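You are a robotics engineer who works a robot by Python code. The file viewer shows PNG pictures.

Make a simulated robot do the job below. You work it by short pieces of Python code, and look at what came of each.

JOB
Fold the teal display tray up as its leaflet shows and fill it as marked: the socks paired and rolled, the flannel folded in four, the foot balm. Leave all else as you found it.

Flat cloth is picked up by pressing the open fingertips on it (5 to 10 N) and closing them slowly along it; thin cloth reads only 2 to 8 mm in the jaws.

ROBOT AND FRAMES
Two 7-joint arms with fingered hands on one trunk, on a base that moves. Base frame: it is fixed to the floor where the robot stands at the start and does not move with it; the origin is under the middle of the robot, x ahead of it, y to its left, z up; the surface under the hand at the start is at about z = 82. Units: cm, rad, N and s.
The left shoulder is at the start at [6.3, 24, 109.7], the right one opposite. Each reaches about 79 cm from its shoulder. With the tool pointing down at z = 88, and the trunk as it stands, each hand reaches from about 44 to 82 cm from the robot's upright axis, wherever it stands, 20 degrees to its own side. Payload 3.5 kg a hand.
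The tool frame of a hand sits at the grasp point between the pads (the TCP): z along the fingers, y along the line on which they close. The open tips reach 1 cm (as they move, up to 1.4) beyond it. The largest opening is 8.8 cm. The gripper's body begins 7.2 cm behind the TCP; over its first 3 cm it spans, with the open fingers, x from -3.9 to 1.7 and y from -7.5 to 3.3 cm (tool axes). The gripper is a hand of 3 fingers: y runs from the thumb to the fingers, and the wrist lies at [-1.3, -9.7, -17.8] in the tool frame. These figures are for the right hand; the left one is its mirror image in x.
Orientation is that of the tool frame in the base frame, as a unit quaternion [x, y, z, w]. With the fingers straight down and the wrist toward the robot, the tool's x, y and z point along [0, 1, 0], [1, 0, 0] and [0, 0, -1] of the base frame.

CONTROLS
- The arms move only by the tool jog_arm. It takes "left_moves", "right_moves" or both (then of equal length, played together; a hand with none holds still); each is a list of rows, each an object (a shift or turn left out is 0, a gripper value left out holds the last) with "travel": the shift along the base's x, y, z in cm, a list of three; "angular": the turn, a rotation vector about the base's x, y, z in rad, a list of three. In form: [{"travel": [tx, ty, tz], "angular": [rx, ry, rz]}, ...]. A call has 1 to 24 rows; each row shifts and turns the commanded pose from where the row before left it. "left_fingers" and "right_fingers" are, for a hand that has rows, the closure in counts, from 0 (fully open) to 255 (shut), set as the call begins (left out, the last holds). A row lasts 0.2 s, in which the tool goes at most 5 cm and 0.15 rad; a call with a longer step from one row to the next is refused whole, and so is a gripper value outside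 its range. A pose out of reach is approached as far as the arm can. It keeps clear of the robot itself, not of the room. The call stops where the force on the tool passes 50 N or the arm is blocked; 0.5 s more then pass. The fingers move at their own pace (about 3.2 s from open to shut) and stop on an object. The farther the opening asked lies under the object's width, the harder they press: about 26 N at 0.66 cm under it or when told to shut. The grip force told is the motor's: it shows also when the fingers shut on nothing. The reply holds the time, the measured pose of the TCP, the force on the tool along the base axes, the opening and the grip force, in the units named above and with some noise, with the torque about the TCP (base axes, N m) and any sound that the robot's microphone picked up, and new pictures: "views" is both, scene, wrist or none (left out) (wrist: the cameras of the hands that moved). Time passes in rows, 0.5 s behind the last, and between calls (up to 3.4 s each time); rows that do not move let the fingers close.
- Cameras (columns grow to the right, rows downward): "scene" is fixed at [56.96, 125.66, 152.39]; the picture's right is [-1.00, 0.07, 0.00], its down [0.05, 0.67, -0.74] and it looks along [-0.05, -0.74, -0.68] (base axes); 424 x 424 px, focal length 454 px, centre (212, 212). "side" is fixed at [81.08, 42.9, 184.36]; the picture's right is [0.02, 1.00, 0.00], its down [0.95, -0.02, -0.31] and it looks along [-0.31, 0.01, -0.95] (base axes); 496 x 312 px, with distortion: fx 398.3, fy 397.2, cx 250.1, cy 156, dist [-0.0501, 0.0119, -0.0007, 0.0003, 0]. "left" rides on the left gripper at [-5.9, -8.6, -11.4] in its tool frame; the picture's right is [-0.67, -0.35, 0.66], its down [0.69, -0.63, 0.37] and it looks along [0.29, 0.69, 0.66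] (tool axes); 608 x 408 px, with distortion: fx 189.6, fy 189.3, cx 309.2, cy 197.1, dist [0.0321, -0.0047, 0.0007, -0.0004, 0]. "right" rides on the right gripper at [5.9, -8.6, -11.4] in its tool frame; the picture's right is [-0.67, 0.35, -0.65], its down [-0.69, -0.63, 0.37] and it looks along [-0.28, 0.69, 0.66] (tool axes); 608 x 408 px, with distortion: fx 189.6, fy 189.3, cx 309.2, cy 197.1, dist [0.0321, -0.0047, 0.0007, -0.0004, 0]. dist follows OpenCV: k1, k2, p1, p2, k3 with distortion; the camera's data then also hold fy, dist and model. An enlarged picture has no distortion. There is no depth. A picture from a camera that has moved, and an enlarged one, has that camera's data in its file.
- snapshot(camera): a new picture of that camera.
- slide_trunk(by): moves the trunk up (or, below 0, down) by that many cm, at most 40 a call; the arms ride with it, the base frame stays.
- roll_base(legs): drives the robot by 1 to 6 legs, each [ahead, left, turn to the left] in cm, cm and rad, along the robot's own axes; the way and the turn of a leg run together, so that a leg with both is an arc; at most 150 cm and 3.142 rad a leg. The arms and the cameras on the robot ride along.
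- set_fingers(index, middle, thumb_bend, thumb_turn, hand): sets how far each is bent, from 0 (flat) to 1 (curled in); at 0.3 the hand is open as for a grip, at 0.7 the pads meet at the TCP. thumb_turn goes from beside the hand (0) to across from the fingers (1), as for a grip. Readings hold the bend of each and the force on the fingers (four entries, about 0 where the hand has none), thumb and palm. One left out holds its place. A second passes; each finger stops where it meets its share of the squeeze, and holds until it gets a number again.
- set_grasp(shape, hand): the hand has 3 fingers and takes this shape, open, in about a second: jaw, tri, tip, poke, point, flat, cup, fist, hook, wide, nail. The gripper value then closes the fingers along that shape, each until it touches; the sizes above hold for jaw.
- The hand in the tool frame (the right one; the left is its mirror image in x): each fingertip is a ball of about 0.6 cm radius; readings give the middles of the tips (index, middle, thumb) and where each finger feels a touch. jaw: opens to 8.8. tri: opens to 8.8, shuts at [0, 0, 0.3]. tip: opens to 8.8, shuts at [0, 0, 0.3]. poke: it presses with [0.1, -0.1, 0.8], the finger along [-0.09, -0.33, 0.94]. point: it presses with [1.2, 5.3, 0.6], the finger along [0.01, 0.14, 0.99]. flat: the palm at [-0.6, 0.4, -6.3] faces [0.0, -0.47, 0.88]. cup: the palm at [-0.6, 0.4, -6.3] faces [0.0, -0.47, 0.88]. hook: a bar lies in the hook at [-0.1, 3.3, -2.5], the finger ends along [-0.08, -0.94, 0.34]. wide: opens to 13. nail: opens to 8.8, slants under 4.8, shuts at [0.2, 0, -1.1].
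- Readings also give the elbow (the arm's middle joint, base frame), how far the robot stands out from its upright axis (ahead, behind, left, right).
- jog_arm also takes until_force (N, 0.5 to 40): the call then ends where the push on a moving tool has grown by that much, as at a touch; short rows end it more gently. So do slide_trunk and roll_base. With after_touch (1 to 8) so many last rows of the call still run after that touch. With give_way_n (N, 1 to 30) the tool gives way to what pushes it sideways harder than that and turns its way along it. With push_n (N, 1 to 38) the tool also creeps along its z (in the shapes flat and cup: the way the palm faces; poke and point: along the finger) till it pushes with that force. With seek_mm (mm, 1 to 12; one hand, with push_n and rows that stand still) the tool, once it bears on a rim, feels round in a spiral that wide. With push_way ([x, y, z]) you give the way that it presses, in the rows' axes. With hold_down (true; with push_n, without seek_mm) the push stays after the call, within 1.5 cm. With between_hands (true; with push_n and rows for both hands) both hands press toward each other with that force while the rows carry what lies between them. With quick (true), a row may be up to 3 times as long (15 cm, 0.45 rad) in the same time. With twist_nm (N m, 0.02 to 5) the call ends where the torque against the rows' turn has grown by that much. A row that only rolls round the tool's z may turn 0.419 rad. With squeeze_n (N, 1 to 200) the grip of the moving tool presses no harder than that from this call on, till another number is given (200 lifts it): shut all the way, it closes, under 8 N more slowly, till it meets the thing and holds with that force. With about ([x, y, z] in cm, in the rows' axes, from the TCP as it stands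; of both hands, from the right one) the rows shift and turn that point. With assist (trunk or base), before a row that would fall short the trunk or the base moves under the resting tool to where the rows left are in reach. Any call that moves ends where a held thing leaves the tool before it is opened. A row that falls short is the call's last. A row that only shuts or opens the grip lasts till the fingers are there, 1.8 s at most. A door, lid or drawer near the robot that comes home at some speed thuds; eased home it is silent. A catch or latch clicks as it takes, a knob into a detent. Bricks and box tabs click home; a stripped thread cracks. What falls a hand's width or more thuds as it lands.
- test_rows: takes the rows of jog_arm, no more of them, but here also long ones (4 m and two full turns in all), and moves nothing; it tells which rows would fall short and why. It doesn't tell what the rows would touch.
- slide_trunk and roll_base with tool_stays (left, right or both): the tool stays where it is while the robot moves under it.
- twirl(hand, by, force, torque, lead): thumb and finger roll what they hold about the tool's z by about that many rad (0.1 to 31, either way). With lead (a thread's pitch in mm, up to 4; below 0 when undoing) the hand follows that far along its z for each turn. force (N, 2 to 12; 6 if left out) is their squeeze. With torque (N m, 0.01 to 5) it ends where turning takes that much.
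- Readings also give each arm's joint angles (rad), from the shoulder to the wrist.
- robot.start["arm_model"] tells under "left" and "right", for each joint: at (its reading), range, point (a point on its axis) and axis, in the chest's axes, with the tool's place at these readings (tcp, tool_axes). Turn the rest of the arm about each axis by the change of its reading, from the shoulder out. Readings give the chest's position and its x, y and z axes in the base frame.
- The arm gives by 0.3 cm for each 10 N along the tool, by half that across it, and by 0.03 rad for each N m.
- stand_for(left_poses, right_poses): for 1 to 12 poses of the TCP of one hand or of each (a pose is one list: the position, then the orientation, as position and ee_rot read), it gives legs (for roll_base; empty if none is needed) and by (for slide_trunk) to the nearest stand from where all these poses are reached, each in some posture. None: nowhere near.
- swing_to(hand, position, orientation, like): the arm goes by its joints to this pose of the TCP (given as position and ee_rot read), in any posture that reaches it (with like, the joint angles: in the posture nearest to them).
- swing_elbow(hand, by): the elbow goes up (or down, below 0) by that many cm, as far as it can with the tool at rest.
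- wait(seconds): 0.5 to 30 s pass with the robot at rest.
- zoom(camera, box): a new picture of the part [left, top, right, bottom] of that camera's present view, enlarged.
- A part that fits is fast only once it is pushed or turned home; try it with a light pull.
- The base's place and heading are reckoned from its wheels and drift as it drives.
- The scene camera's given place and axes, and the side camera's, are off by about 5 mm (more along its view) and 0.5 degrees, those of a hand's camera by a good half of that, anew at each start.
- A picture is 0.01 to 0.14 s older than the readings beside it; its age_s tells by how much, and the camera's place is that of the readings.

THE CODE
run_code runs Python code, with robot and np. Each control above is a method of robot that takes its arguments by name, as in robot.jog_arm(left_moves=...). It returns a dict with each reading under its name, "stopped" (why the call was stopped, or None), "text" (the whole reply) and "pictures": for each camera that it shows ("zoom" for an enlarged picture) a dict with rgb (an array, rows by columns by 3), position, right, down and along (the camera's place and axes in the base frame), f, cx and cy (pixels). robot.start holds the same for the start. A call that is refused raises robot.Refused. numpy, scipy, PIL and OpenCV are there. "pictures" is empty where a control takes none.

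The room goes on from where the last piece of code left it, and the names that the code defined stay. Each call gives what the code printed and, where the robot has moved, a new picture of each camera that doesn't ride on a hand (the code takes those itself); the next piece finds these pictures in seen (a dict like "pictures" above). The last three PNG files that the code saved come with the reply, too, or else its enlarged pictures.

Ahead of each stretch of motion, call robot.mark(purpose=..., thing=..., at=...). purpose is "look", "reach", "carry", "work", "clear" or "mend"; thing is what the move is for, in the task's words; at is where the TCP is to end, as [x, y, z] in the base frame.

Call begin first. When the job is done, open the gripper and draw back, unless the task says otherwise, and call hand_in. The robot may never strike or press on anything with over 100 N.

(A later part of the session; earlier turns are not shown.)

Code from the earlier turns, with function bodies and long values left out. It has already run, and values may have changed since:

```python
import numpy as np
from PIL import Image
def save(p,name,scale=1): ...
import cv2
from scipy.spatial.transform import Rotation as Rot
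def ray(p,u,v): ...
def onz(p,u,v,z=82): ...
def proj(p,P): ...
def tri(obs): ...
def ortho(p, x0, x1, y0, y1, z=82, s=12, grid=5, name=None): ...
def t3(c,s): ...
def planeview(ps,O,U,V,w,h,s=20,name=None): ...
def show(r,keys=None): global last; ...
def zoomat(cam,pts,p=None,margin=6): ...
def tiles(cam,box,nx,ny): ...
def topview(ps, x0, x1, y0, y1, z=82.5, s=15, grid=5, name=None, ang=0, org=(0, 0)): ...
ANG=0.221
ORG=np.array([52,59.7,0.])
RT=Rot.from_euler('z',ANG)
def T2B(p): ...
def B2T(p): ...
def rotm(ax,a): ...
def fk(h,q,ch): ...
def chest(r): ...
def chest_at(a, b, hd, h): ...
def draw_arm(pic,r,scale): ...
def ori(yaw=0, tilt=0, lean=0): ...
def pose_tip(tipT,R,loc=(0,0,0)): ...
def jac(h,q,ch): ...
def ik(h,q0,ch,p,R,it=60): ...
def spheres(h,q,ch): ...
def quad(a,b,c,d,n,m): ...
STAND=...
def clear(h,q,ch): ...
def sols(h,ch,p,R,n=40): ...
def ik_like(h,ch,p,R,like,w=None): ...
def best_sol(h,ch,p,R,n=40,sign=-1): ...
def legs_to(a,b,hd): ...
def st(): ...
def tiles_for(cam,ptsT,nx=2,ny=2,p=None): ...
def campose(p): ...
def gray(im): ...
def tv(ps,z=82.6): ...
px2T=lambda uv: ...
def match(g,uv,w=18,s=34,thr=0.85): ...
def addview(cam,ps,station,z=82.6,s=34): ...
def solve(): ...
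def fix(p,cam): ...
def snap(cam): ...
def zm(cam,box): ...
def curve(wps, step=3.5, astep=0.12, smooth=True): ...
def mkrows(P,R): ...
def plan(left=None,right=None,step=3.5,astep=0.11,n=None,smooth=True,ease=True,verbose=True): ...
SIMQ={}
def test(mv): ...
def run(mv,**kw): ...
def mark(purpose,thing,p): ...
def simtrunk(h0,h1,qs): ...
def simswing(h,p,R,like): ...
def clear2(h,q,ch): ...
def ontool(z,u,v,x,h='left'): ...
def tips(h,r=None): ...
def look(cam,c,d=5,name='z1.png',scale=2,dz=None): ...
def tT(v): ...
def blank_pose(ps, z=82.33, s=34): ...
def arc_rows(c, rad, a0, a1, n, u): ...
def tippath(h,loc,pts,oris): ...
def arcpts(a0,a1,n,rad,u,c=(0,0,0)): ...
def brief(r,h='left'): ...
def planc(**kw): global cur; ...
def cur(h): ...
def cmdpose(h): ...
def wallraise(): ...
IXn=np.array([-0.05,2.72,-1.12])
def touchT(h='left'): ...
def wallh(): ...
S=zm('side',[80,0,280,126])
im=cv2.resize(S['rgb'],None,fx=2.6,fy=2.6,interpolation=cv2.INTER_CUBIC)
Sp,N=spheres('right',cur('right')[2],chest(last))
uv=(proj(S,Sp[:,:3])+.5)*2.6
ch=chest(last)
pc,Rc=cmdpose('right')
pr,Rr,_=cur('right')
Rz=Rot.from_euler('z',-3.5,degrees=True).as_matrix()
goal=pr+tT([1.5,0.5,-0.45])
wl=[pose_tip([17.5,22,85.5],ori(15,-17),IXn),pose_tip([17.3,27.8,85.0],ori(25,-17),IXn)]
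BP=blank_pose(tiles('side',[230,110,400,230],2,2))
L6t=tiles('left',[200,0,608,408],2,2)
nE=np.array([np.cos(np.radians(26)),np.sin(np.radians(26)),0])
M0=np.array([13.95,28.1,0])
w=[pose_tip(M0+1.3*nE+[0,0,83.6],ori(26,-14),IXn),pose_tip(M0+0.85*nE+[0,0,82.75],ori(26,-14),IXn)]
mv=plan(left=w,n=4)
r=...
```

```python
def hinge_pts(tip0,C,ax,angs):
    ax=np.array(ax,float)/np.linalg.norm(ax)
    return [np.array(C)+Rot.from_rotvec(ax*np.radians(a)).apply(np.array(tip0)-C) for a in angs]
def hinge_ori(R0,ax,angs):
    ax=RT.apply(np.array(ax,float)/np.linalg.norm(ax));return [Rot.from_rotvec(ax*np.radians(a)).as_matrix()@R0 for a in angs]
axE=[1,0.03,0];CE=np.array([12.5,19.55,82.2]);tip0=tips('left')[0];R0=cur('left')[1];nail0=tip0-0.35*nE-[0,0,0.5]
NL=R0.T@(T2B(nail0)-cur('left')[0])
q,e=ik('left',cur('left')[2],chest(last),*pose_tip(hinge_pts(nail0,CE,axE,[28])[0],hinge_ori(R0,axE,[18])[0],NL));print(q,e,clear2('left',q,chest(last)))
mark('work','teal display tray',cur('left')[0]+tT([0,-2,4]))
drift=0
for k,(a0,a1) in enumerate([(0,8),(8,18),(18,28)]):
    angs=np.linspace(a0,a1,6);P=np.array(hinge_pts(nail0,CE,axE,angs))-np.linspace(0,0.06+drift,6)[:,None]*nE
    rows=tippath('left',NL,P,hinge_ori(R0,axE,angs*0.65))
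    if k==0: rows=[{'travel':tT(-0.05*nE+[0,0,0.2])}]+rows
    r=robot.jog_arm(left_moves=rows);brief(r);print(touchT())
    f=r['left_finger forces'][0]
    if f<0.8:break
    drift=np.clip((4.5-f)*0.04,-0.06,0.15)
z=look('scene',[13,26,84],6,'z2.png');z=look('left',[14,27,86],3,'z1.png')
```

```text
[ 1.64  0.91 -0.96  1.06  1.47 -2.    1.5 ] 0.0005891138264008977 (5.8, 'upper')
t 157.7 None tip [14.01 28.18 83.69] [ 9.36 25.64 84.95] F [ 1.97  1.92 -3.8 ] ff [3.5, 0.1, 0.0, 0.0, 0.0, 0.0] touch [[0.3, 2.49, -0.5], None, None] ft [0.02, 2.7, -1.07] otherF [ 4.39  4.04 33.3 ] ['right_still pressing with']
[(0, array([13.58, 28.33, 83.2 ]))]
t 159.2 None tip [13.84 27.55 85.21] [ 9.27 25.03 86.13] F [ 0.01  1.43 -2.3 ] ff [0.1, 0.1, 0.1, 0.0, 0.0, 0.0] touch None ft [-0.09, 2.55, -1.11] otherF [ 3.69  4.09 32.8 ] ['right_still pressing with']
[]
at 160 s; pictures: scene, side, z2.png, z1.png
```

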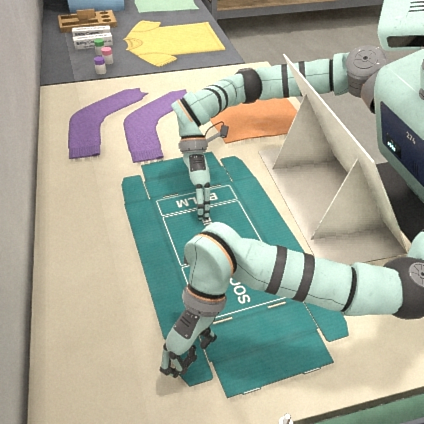

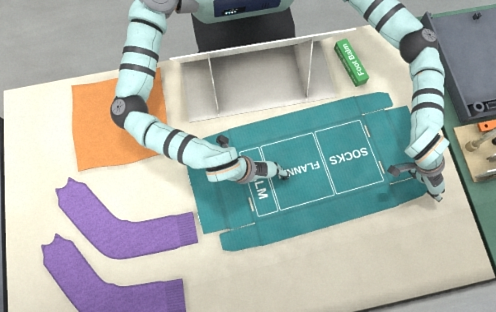

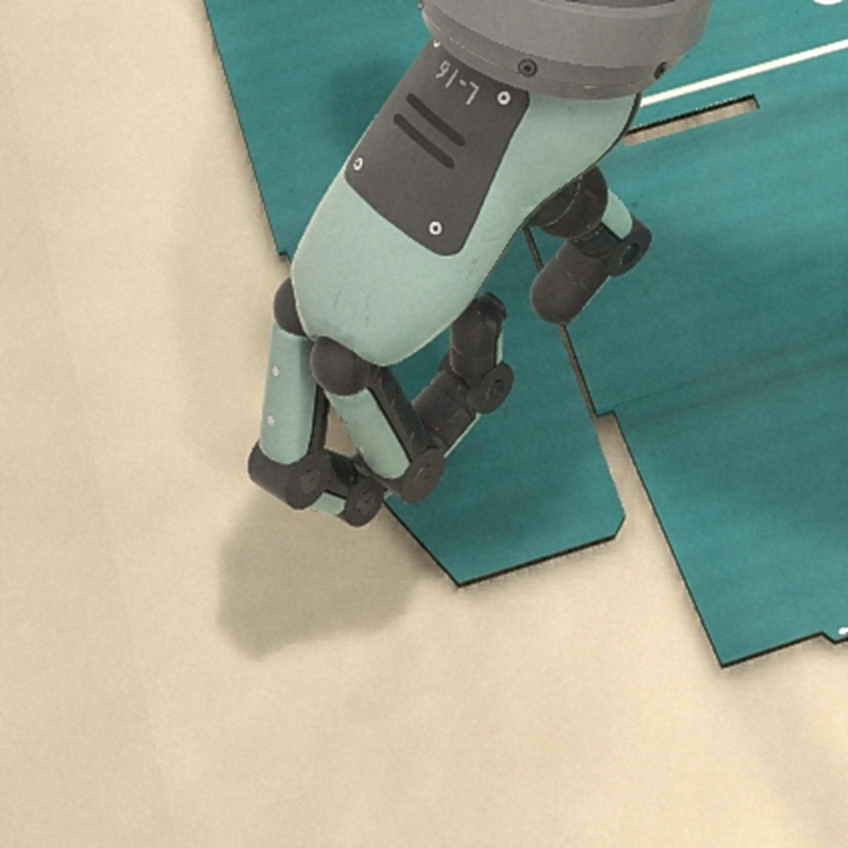

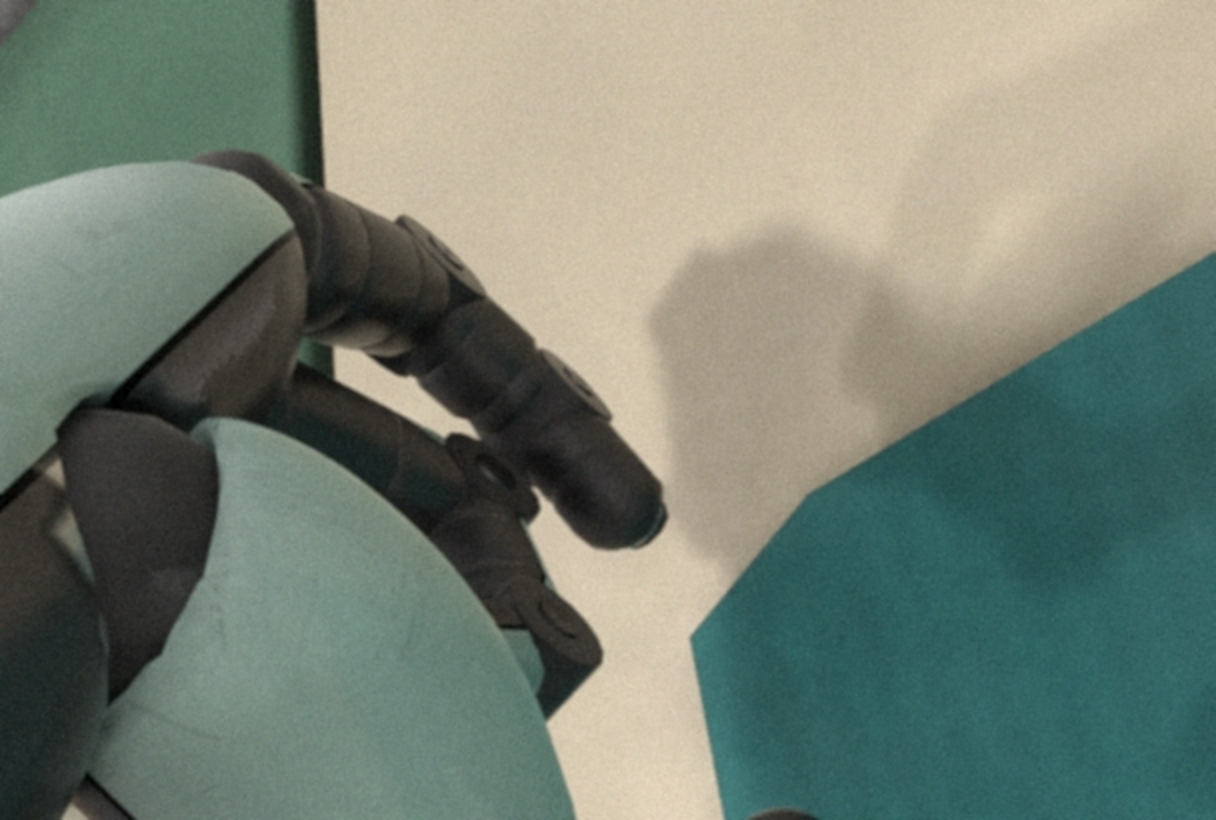

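```python
BP=blank_pose(tiles('side',[230,110,400,230],2,2));print(BP)
L6t=tiles('left',[200,0,608,408],2,2);print(B2T(L6t[0]['position']))
a=topview(L6t,6,18,18,34,z=82.33,s=45,grid=1,ang=ANG,org=ORG)
b=topview(tiles('scene',[140,300,260,410],2,2),6,18,18,34,z=82.33,s=45,grid=1,ang=ANG,org=ORG)
Image.fromarray(np.hstack([a,b])).save('o1.png')
for yw in (70,80,90):
    w=[pose_tip([13,30.5,85],ori(55,-14),IXn),pose_tip([11,30.3,82.75],ori(yw,-14),IXn)]
    mv=plan(left=w);print(clear2('left',SIMQ['left'],chest(last)))
```

```text
(array([-0.6,  0.2]), np.float64(2.090563952411863), 35, np.float64(0.05651780811237206))
[ 8.71 15.95 96.04]
 sim left 8 rows; worst (2.6, 'palm', 'table', 8) margin 0.71 err 0.02 q [ 1.58  0.93 -0.92  0.98  1.7  -2.12  2.29] elb [-20.15  31.27  98.91]
(6.3, 'upper')
 sim left 9 rows; worst (2.6, 'palm', 'table', 9) margin 0.56 err 0.02 q [ 1.62  0.88 -0.94  0.86  1.72 -2.18  2.44] elb [-19.24  29.39  99.31]
(5.3, 'upper')
 sim left 11 rows; worst (2.6, 'palm', 'table', 11) margin 0.43 err 0.02 q [ 1.67  0.8  -0.96  0.71  1.73 -2.22  2.57] elb [-18.32  27.05  99.82]
(4.1, 'upper')
at 164 s; pictures: o1.png
```

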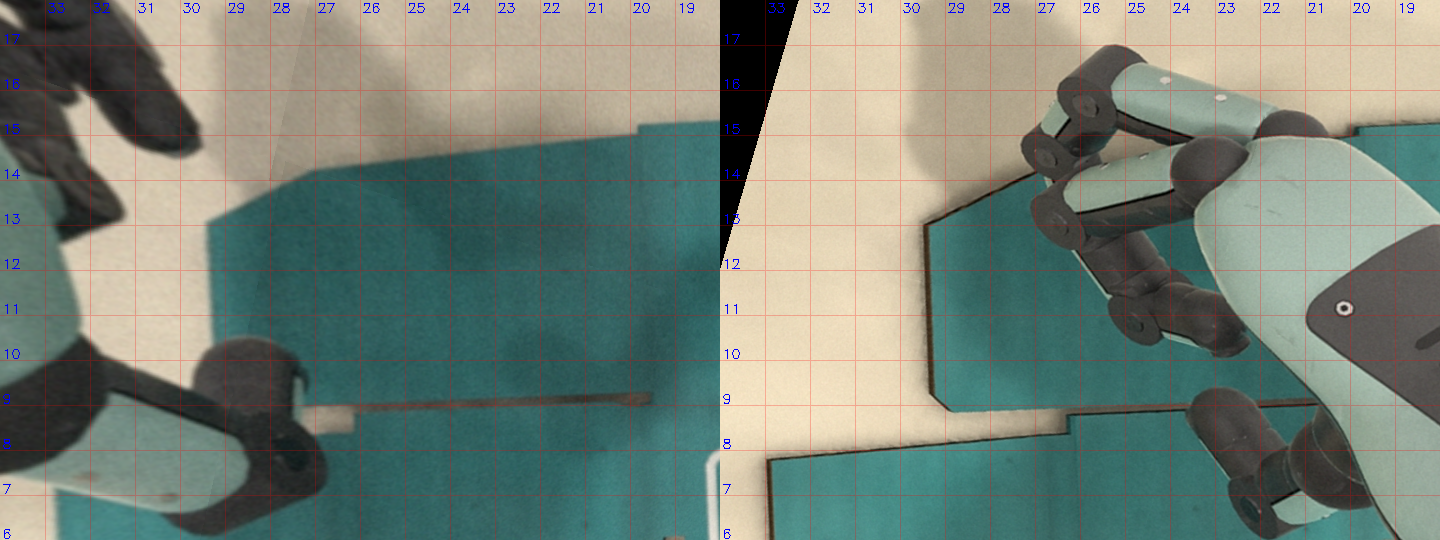

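```python
nE=np.array([-0.036,1,0]);M0=np.array([11.1,29.33,0])
w=[pose_tip([12.6,29.9,84.8],ori(58,-14),IXn),pose_tip(M0+1.0*nE+[0,0,83.6],ori(84,-14),IXn),pose_tip(M0+0.85*nE+[0,0,82.7],ori(88,-14),IXn)]
mark('mend','teal display tray',w[-1][0])
mv=plan(left=w);mv['left_moves']+=[{}]
r=robot.jog_arm(**mv);brief(r)
def settle(h='left',idx=0,lo=0.8,hi=3.5,nmax=4):
    for k in range(nmax):
        f=last[h+'_finger forces'][idx]
        if lo<=f<=hi:return
        r=robot.jog_arm(**{h+'_moves':[{'travel':[0,0,-0.1 if f<lo else 0.03*(f-2)]}]});brief(r,h)
settle()
for k in range(6):
    f=last['left_finger forces'][0]
    r=robot.jog_arm(left_moves=[{'travel':tT(-nE*(0.62 if k==0 else np.clip((9-f)*0.035,0.08,0.2)))}]);brief(r);print(touchT())
    if r['left_finger forces'][0]>8.3:break
z=look('scene',[11,28,83.5],3.5,'z2.png')
```

```text
sim left 11 rows; worst (2.5, 'palm', 'table', 11) margin 0.46 err 0.02 q [ 1.67  0.82 -0.96  0.74  1.73 -2.21  2.54] elb [-18.45  27.42  99.76]
t 166.7 None tip [11.16 30.08 82.69] [10.9  24.91 84.16] F [ 0.26 -0.67  0.8 ] ff [0.0, 0.0, 0.0, 0.0, 0.0, 0.1] touch None ft [-0.15, 2.63, -1.07] otherF [ 2.31  2.97 33.5 ] ['right_still pressing with']
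t 167.0 None tip [11.16 30.08 82.69] [10.89 24.91 84.16] F [ 0.26 -0.67  0.9 ] ff [0.0, 0.0, 0.1, 0.0, 0.0, 0.0] touch None ft [-0.15, 2.63, -1.07] otherF [ 2.47  3.24 33.8 ] ['right_still pressing with']
t 167.8 None tip [11.16 30.1  82.58] [10.89 24.93 84.05] F [ 0.4 -0.5  2.5] ff [1.6, 0.1, 0.1, 0.1, 0.0, 0.1] touch [[-0.32, 2.96, -0.59], None, None] ft [-0.15, 2.63, -1.07] otherF [ 3.17  3.18 33.3 ] ['right_still pressing with']
t 168.5 None tip [11.03 29.77 82.61] [10.91 24.39 84.11] F [1.79 4.31 4.2 ] ff [6.3, 0.0, 0.0, 0.1, 0.1, 0.0] touch [[-0.18, 2.58, -0.49], None, None] ft [0.0, 2.83, -1.06] otherF [ 2.99  1.89 33.3 ] ['right_still pressing with']
[(0, array([11.19, 29.38, 82.11]))]
t 169.0 None tip [11.04 29.74 82.62] [10.92 24.36 84.12] F [1.34 4.62 3.5 ] ff [5.8, 0.0, 0.0, 0.1, 0.0, 0.0] touch [[-0.17, 2.64, -0.6], None, None] ft [0.0, 2.83, -1.06] otherF [ 2.68  2.37 32.7 ] ['right_still pressing with']
[(0, array([11.2 , 29.43, 82.22]))]
t 169.7 None tip [11.02 29.73 82.6 ] [10.9  24.3  84.16] F [2.51 6.61 3.9 ] ff [8.1, 0.0, 0.1, 0.0, 0.0, 0.0] touch [[-0.1, 2.65, -0.52], None, None] ft [0.01, 2.89, -1.02] otherF [ 2.37  1.42 32.8 ] ['right_still pressing with']
[(0, array([11.11, 29.37, 82.18]))]
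t 170.3 None tip [10.99 29.77 82.57] [10.87 24.35 84.13] F [2.33 8.09 4.  ] ff [9.4, 0.0, 0.0, 0.0, 0.1, 0.0] touch [[-0.11, 2.56, -0.45], None, None] ft [0.01, 2.89, -1.02] otherF [ 2.59  1.06 33.1 ] ['right_still pressing with']
[(0, array([11.09, 29.31, 82.1 ]))]
at 171 s; pictures: scene, side, z2.png
```

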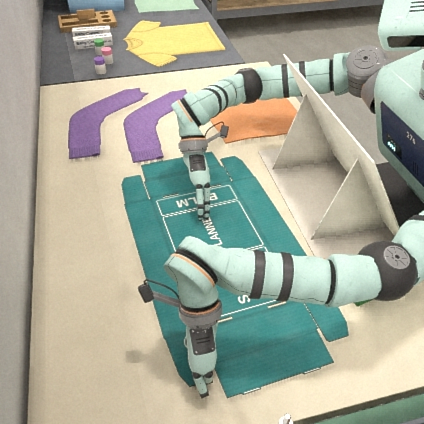

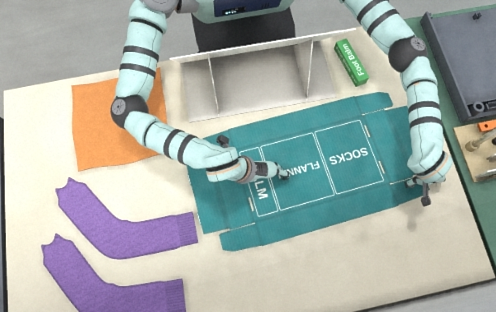

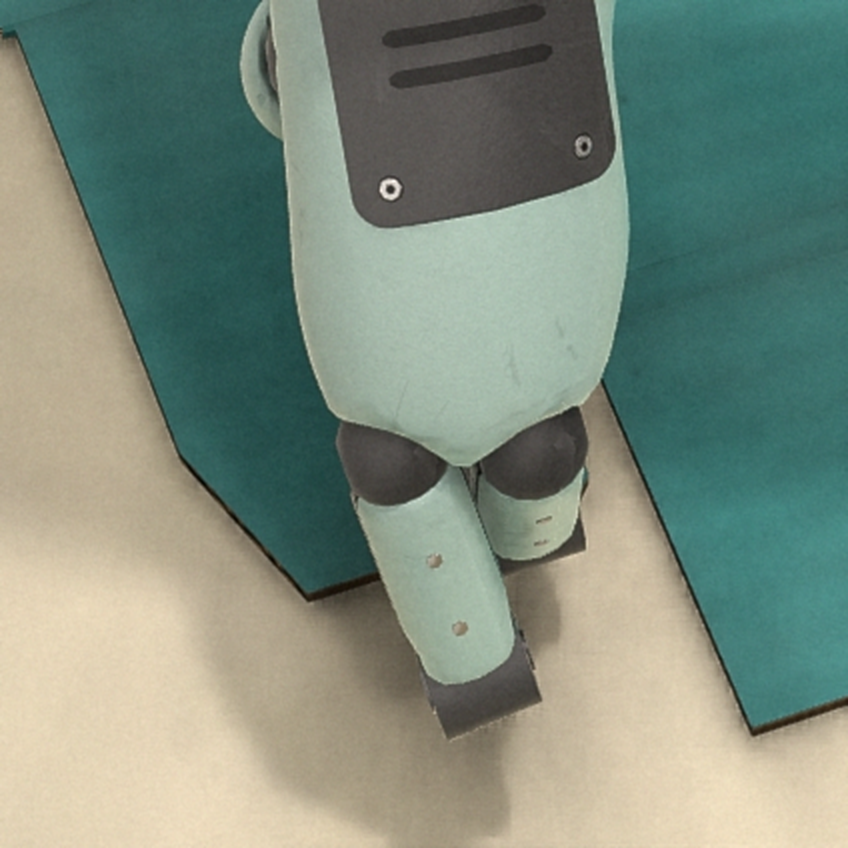

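```python
axE=[1,0.036,0];CE=np.array([11.4,19.55,82.18]);R0=cur('left')[1];nail0=np.array([11.07,29.3,82.1])
NL=R0.T@(T2B(nail0)-cur('left')[0])
mark('work','teal display tray',cur('left')[0]+tT([0,-1.3,4.8]))
drift=0.02
for k,(a0,a1) in enumerate([(0,7),(7,14),(14,22),(22,30)]):
    angs=np.linspace(a0,a1,5);P=np.array(hinge_pts(nail0,CE,axE,angs));rad=(P[2]-CE);rad[0]=0;rad/=np.linalg.norm(rad)
    P=P-np.linspace(0,0.03+drift,5)[:,None]*rad
    rows=tippath('left',NL,P,hinge_ori(R0,axE,angs*0.0))
    if k==0: rows=[{'travel':tT([0,0,0.15])}]+rows
    r=robot.jog_arm(left_moves=rows);brief(r);print(touchT())
    f=r['left_finger forces'][0]
    if f<0.8:break
    drift=np.clip((8-f)*0.04,-0.12,0.2)
z=look('scene',[13,26,85],6,'z2.png');z=look('left',[12,26,85],5,'z1.png')
```

```text
t 172.1 None tip [11.06 29.66 83.78] [10.96 24.24 85.34] F [ 0.97  9.31 -1.9 ] ff [9.8, 0.0, 0.1, 0.0, 0.0, 0.0] touch [[-0.13, 2.52, -0.39], None, None] ft [0.01, 2.89, -1.02] otherF [ 1.25 -0.38 33.  ] ['right_still pressing with']
[(0, array([11.18, 29.15, 83.26]))]
t 173.3 None tip [11.03 29.38 85.09] [10.95 24.15 86.54] F [ 1.51  9.91 -0.9 ] ff [10.6, 0.0, 0.1, 0.0, 0.1, 0.0] touch [[-0.26, 2.55, -0.51], None, None] ft [0.02, 2.67, -1.08] otherF [ 2.45 -0.04 33.3 ] ['right_still pressing with']
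[(0, array([11.3 , 29.11, 84.57]))]
t 174.6 None tip [11.12 28.98 86.66] [10.98 23.77 87.97] F [2.55 9.98 0.8 ] ff [10.4, 0.1, 0.0, 0.0, 0.1, 0.0] touch [[-0.35, 2.42, -0.37], None, None] ft [-0.05, 2.63, -1.19] otherF [ 1.67 -0.78 33.3 ] ['right_still pressing with']
[(0, array([11.41, 28.57, 85.91]))]
t 175.9 None tip [11.14 28.37 87.85] [10.99 23.15 89.16] F [2.01 8.05 1.7 ] ff [8.0, 0.0, 0.1, 0.1, 0.0, 0.0] touch [[-0.32, 2.3, -0.37], None, None] ft [-0.05, 2.63, -1.19] otherF [ 1.48 -1.15 33.5 ] ['right_still pressing with']
[(0, array([11.4 , 27.84, 87.13]))]
at 177 s; pictures: scene, side, z2.png, z1.png
```

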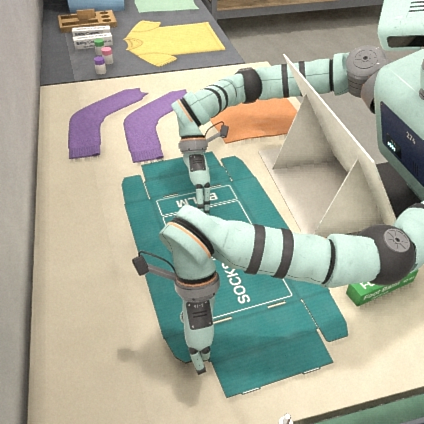

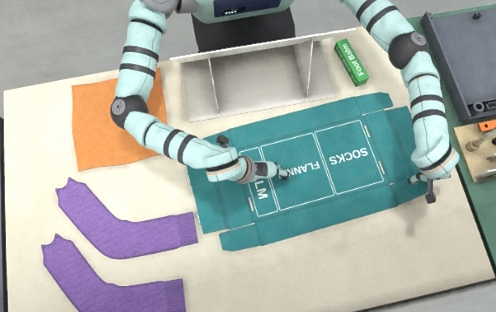

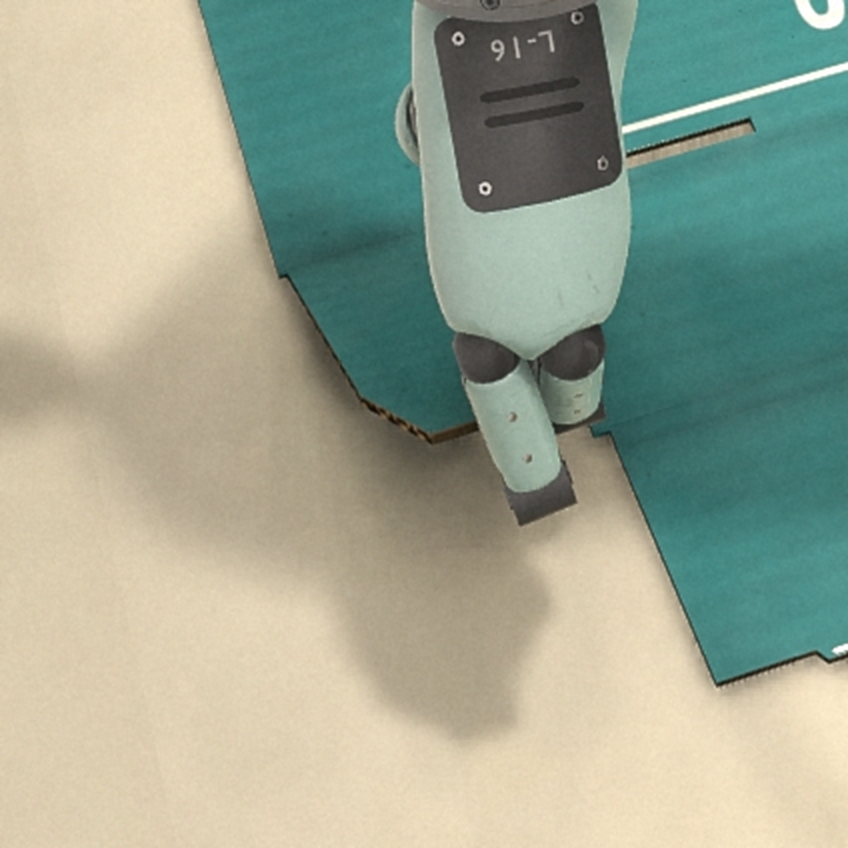

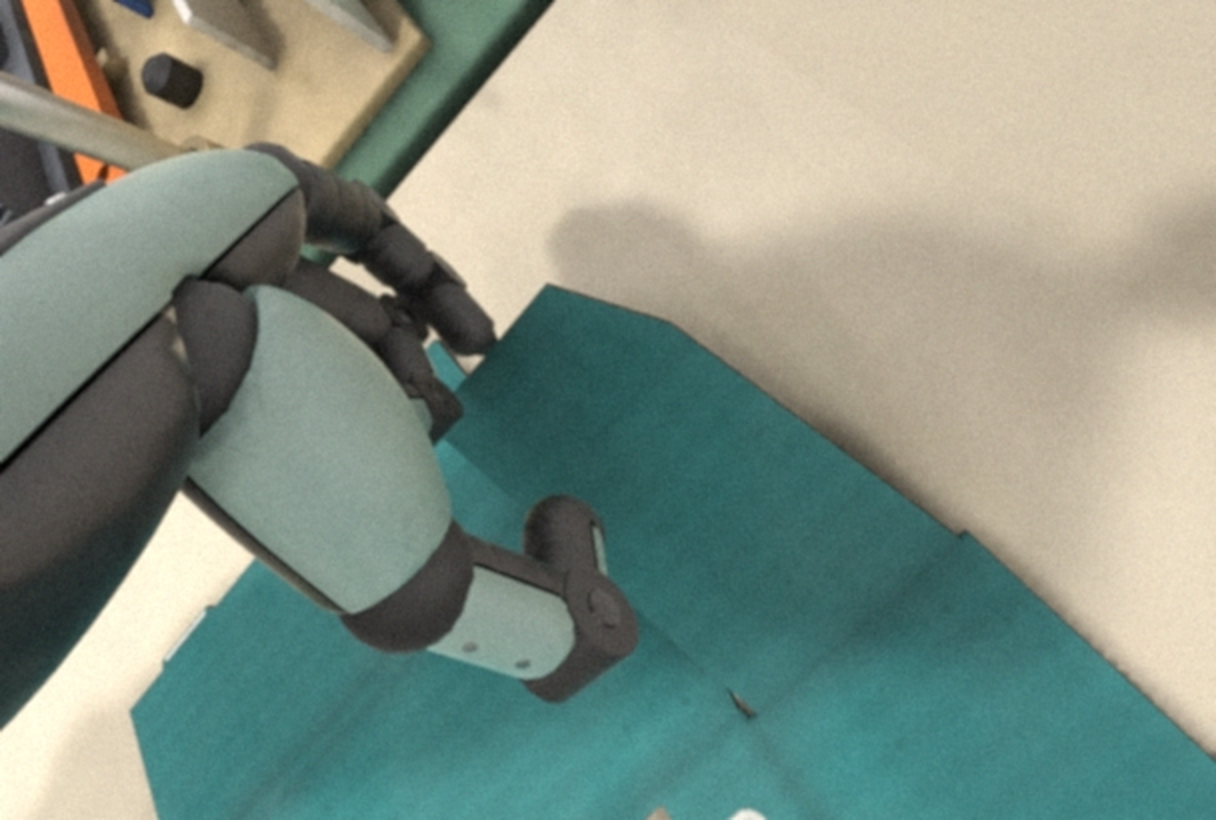

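```python
mark('work','teal display tray',cur('left')[0]+tT([0.5,1.3,0.3]))
r=robot.jog_arm(left_moves=[{'travel':tT([0,0.4,0.15])},{'travel':tT([0.2,0.6,0.1])},{'travel':tT([0.4,0.5,0])}]);brief(r)
zs=look('scene',[13,26,84],6,'z2.png');zl=look('left',[12,26,84],5,'z1.png')
```

```text
t 178.0 None tip [11.77 29.5  88.04] [11.59 24.3  89.39] F [-0.33 -2.39 -1.5 ] ff [0.0, 0.1, 0.0, 0.1, 0.0, 0.1] touch None ft [-0.05, 2.63, -1.19] otherF [ 1.3 -0.6 33.2] ['right_still pressing with']
at 179 s; pictures: scene, side, z2.png, z1.png
```

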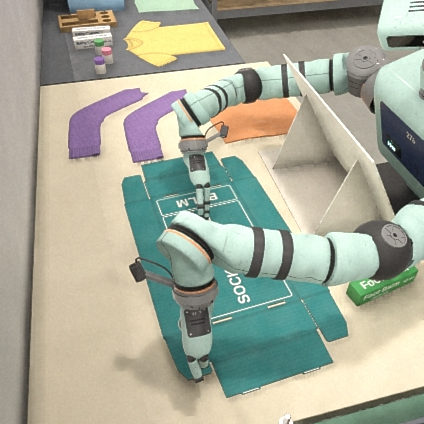

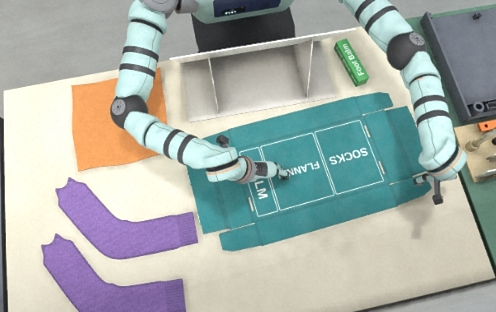

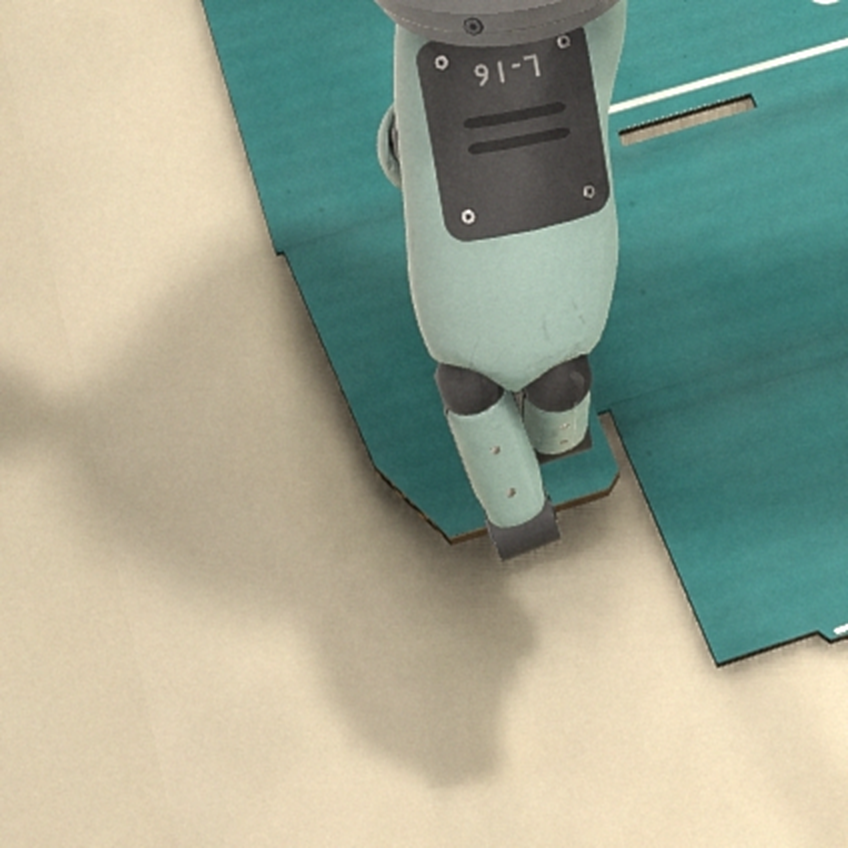

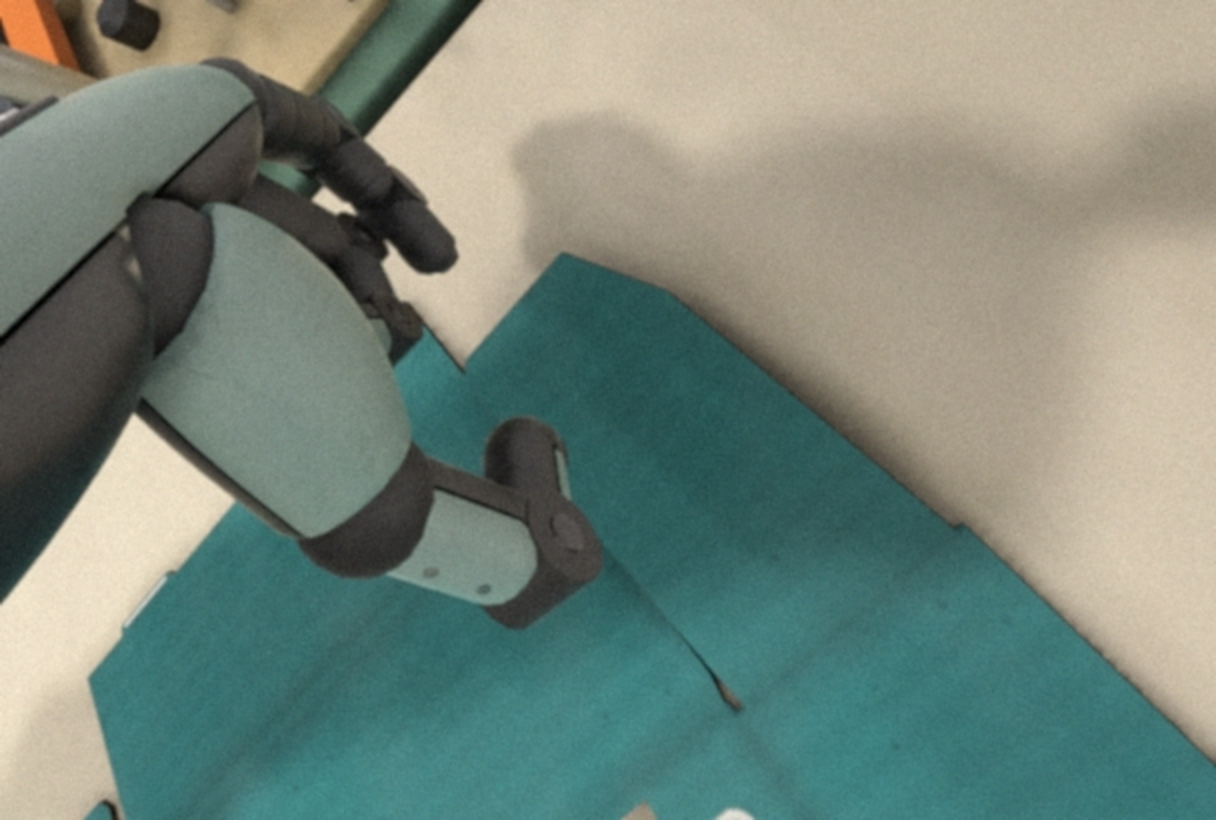

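```python
def tri2(*obs,s=2):
    X,e=tri([(p,u/s-.25,v/s-.25) for p,u,v in obs]);return B2T(X),e
print('tip corner',tri2((zs,451,538),(zl,563,253)))
print('chamfer corner',tri2((zs,378,469),(zl,667,289)))
print('wall corner',tri2((zs,278,252),(zl,962,522)))
print(blank_pose(tiles('side',[230,110,400,230],2,2)))
```

```text
tip corner (array([13.1 , 29.13, 84.06]), [0.05, 0.05])
chamfer corner (array([14.29, 26.8 , 83.62]), [0.07, 0.07])
wall corner (array([15.26, 19.82, 82.38]), [0.07, 0.07])
(array([-0.58,  0.17]), np.float64(1.976184358427059), 35, np.float64(0.06876398030421882))
at 181 s; pictures: 436_zoom.png, 437_zoom.png, 438_zoom.png
```

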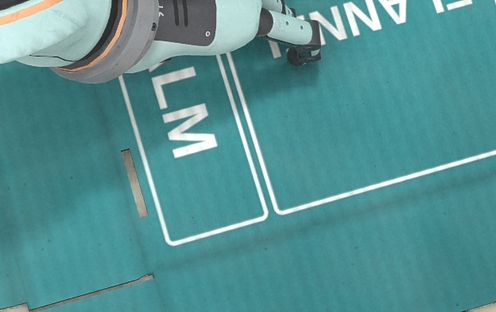

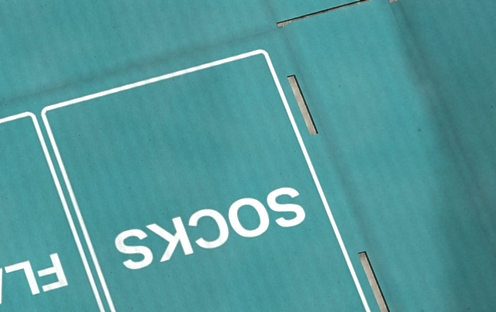

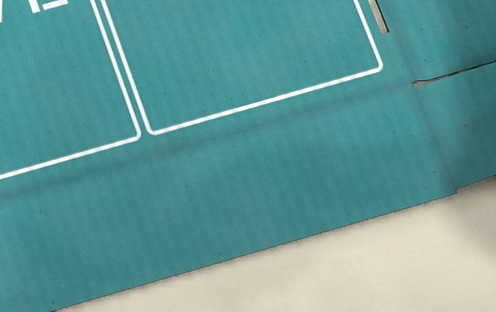

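```python
mark('reach','teal display tray',T2B([13.5,27,84]))
r=robot.set_grasp(shape='hook',hand='left');brief(r);print(r['left_fingertips'],r['left_bend'])
HK=np.mean(r['left_fingertips'][:2],0)
z=look('scene',[11.7,27.5,89],6,'z2.png');save(snap('left'),'l.png',2)
ch=chest(last)
for b in (27,12,8,5,3):
    for yw in (0,-15):
        q,e=ik('left',[1.6,0.85,-0.9,1.1,1.5,-1.55,1.0],ch,*pose_tip([15.2,b,82.7],ori(yw,-8),HK));print(b,yw,round(e,2),q,clear2('left',q,ch))
```

```text
t 182.8 None tip [12.46 29.86 88.  ] [15.84 31.37 89.87] F [-0.33 -2.39 -1.6 ] ff [0.0, 0.0, 0.0, 0.0, 0.1, 0.0] touch None ft [-0.73, 2.96, -1.26] otherF [ 2.23  1.24 33.4 ] ['right_still pressing with']
[[-0.73, 2.96, -1.26], [0.84, 3.16, -0.85], [-4.04, 4.09, -3.48]] [0.56, 0.51, 0.74, 0.18]
27 0 0.0 [ 1.45  1.06 -0.81  1.12  1.61 -1.48  0.8 ] (8.1, 'upper')
27 -15 0.0 [ 1.44  1.05 -0.76  1.02  1.73 -1.45  0.42] (8.0, 'upper')
12 0 0.0 [ 1.57  0.83 -0.92  1.18  1.51 -1.59  1.16] (4.7, 'upper')
12 -15 0.01 [ 1.54  0.85 -0.87  1.15  1.59 -1.51  0.79] (5.2, 'upper')
8 0 0.01 [ 1.61  0.75 -0.95  1.15  1.49 -1.61  1.23] (3.4, 'upper')
8 -15 0.01 [ 1.58  0.77 -0.89  1.13  1.56 -1.52  0.87] (3.9, 'upper')
5 0 0.0 [ 1.65  0.68 -0.97  1.11  1.48 -1.62  1.27] (2.3, 'upper')
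5 -15 0.0 [ 1.61  0.71 -0.91  1.1   1.53 -1.53  0.91] (2.9, 'upper')
3 0 0.0 [ 1.67  0.63 -0.98  1.07  1.47 -1.62  1.29] (1.4, 'upper')
3 -15 0.0 [ 1.63  0.66 -0.92  1.07  1.52 -1.53  0.93] (2.2, 'upper')
at 184 s; pictures: scene, side, z2.png, l.png
```

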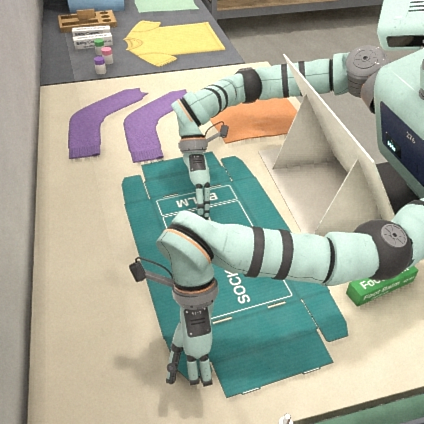

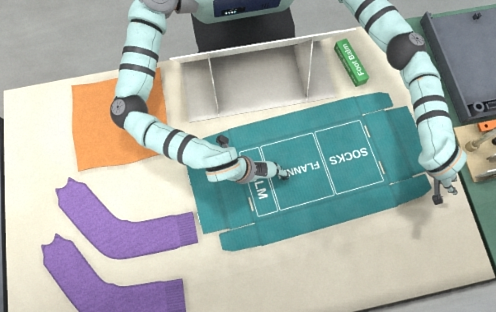

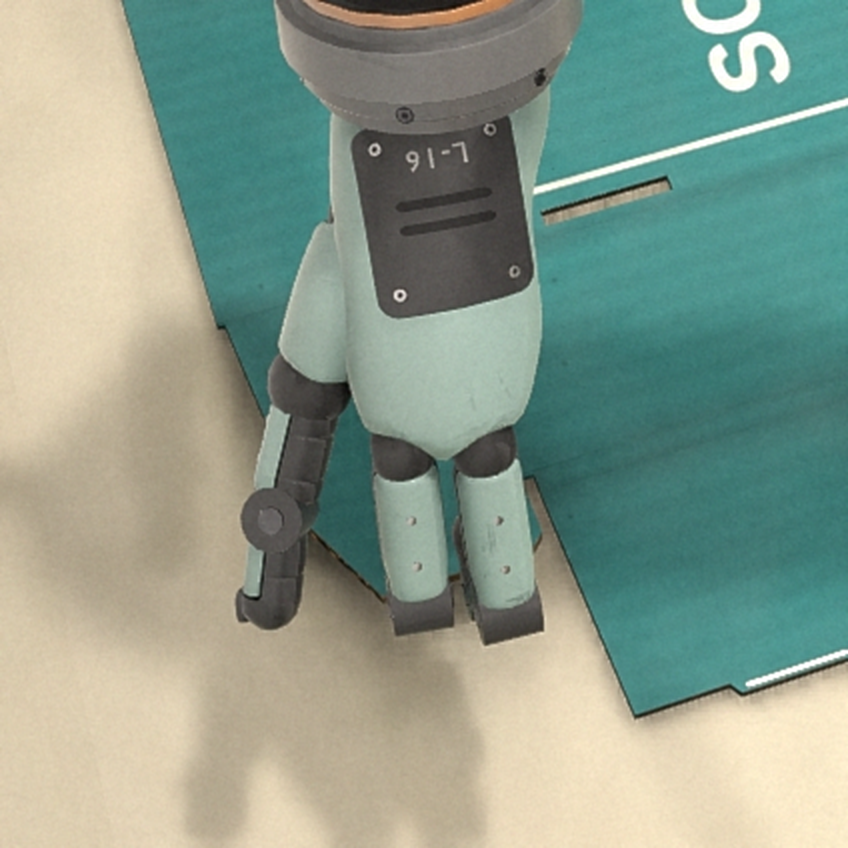

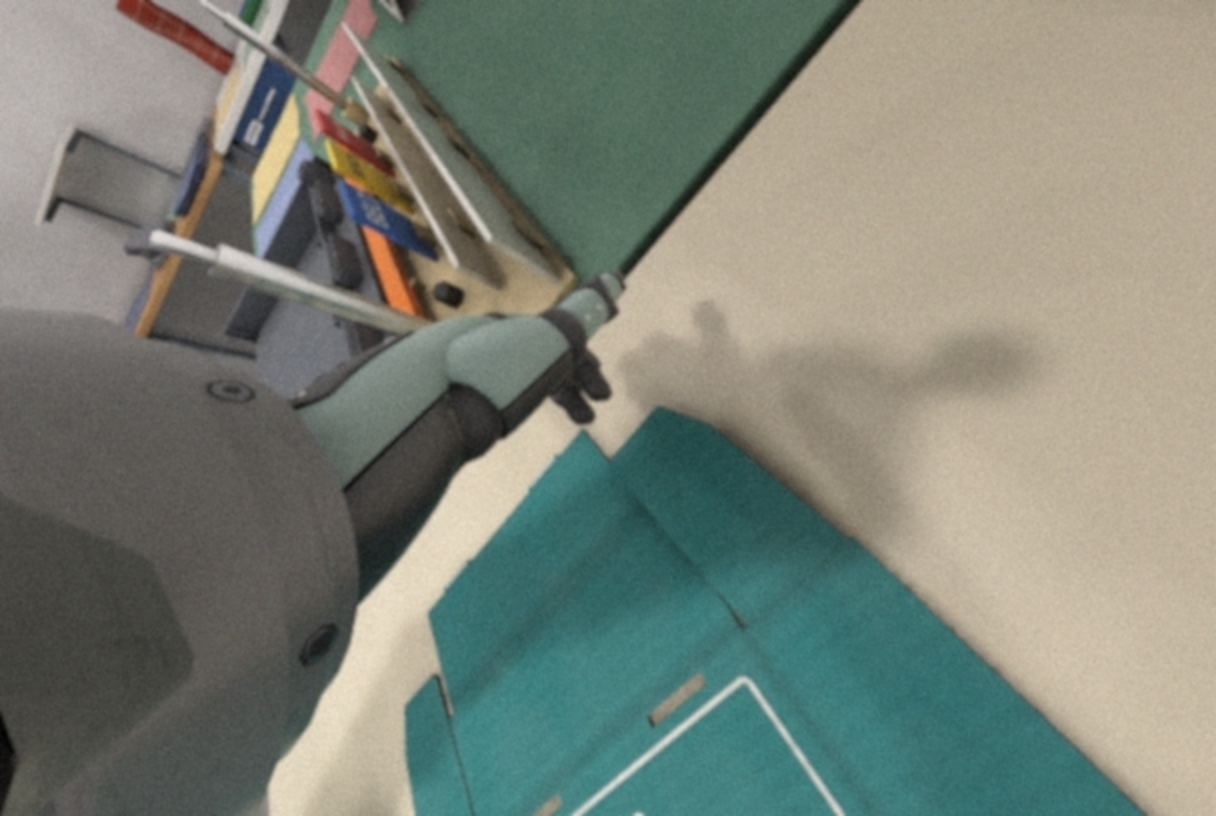

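```python
HI=np.array([-0.73,2.96,-1.26]);oH=ori(-2,-8,8)
w=[pose_tip([15.6,28.3,86.5],ori(40,-11,4),HI),pose_tip([15.9,26.9,83.6],ori(4,-8,8),HI),pose_tip([15.4,26.6,82.97],oH,HI)]
mark('reach','teal display tray',w[-1][0])
mv=plan(left=w);r=robot.jog_arm(**mv);brief(r);print(tips('left'))
w=[pose_tip([13.6,26.5,82.97],oH,HI)]
r=robot.jog_arm(**plan(left=w,n=4,verbose=False));brief(r);print(tips('left'),touchT())
z=look('scene',[14,25,84],5,'z2.png')
```

```text
sim left 15 rows; worst (2.8, 'palm', 'table', 15) margin 0.57 err 0.00 q [ 1.45  1.02 -0.8   1.12  1.5  -1.55  0.77] elb [-22.29  34.53  97.43]
t 187.0 None tip [15.19 26.51 83.12] [16.55 22.87 84.54] F [1.45 0.08 0.6 ] ff [0.0, 0.0, 0.1, 0.0, 0.0, 0.0] touch None ft [-0.73, 2.8, -1.38] otherF [ 2.4   0.18 33.4 ] ['right_still pressing with']
[[15.19 26.51 83.12]
 [15.52 28.25 82.72]
 [16.55 22.87 84.54]]
t 188.3 None tip [13.44 26.53 83.04] [14.83 22.92 84.46] F [2.4  2.02 0.1 ] ff [0.2, 0.0, 0.1, 0.1, 0.1, 0.0] touch None ft [-0.73, 2.8, -1.38] otherF [ 2.59  1.06 33.2 ] ['right_still pressing with']
[[13.44 26.53 83.04]
 [13.75 28.27 82.63]
 [14.83 22.92 84.46]] []
at 188 s; pictures: scene, side, z2.png
```

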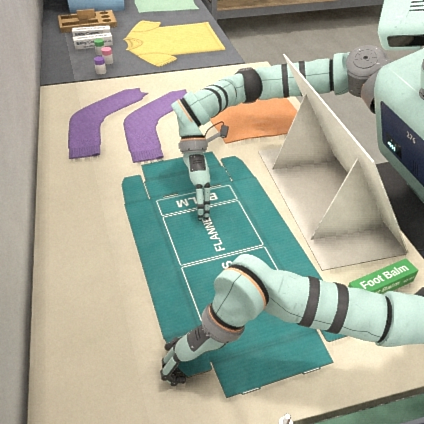

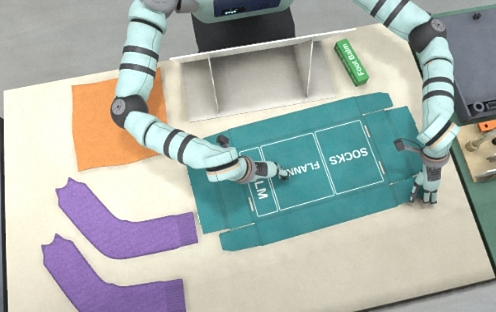

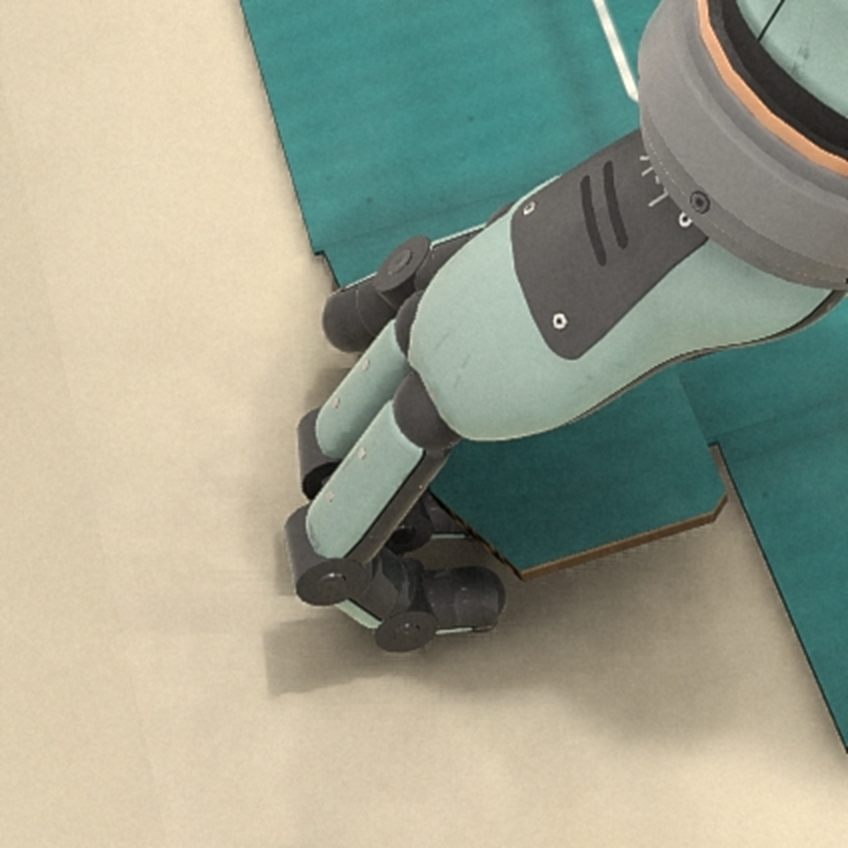

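```python
def rock(h,idx,deg,n=3):
    p,R,_=cur(h);loc=np.array(last[h+'_fingertips'][idx]);t=tips(h)[idx]
    return tippath(h,loc,[t]*(n+1),[R@Rot.from_euler('x',-d,degrees=True).as_matrix() for d in np.linspace(0,deg,n+1)])
mark('work','teal display tray',cur('right')[0])
rows=rock('right',2,6)
for x in rows: x['travel'][2]+=0.1
r=robot.jog_arm(right_moves=rows+[{}],push_n=22,hold_down=True);brief(r,'right');print(tips('right'))
HI=np.array([-0.73,2.8,-1.38])
w=[pose_tip([14.35,20,83.04],oH,HI),pose_tip([14.55,16,83.04],oH,HI)]
mark('work','teal display tray',w[-1][0])
r=robot.jog_arm(**plan(left=w,n=12,verbose=False,smooth=False));brief(r);print(tips('left'),touchT())
z=look('scene',[13,20,84],7,'z2.png')
```

```text
t 189.8 None tip [-0.37 -7.4  83.65] [ -1.54 -17.03  83.01] F [ 2.02  1.7  22.4 ] ff [0.0, 0.1, 0.1, 0.0, 24.4, 0.0] touch [None, None, [0.21, -5.16, 0.59]] ft [0.46, 4.96, 0.18] otherF [1.25 1.46 0.2 ] ['right_still pressing with']
[[ -0.37  -7.4   83.65]
 [  0.98  -7.67  83.38]
 [ -1.54 -17.03  83.01]]
t 192.7 None tip [14.51 16.   82.96] [15.89 12.38 84.37] F [ 0.54  2.85 -1.  ] ff [1.5, 0.5, 0.1, 0.0, 0.0, 0.0] touch [[-0.8, 3.57, -2.28], [0.43, 3.28, -0.29], None] ft [-0.73, 2.8, -1.38] otherF [ 1.97  1.92 23.7 ] ['right_still pressing with']
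[[14.51 16.   82.96]
 [14.83 17.74 82.55]
 [15.89 12.38 84.37]] [(0, array([15.39, 15.78, 83.72])), (1, array([14.9 , 17.29, 81.98]))]
at 193 s; pictures: scene, side, z2.png
```

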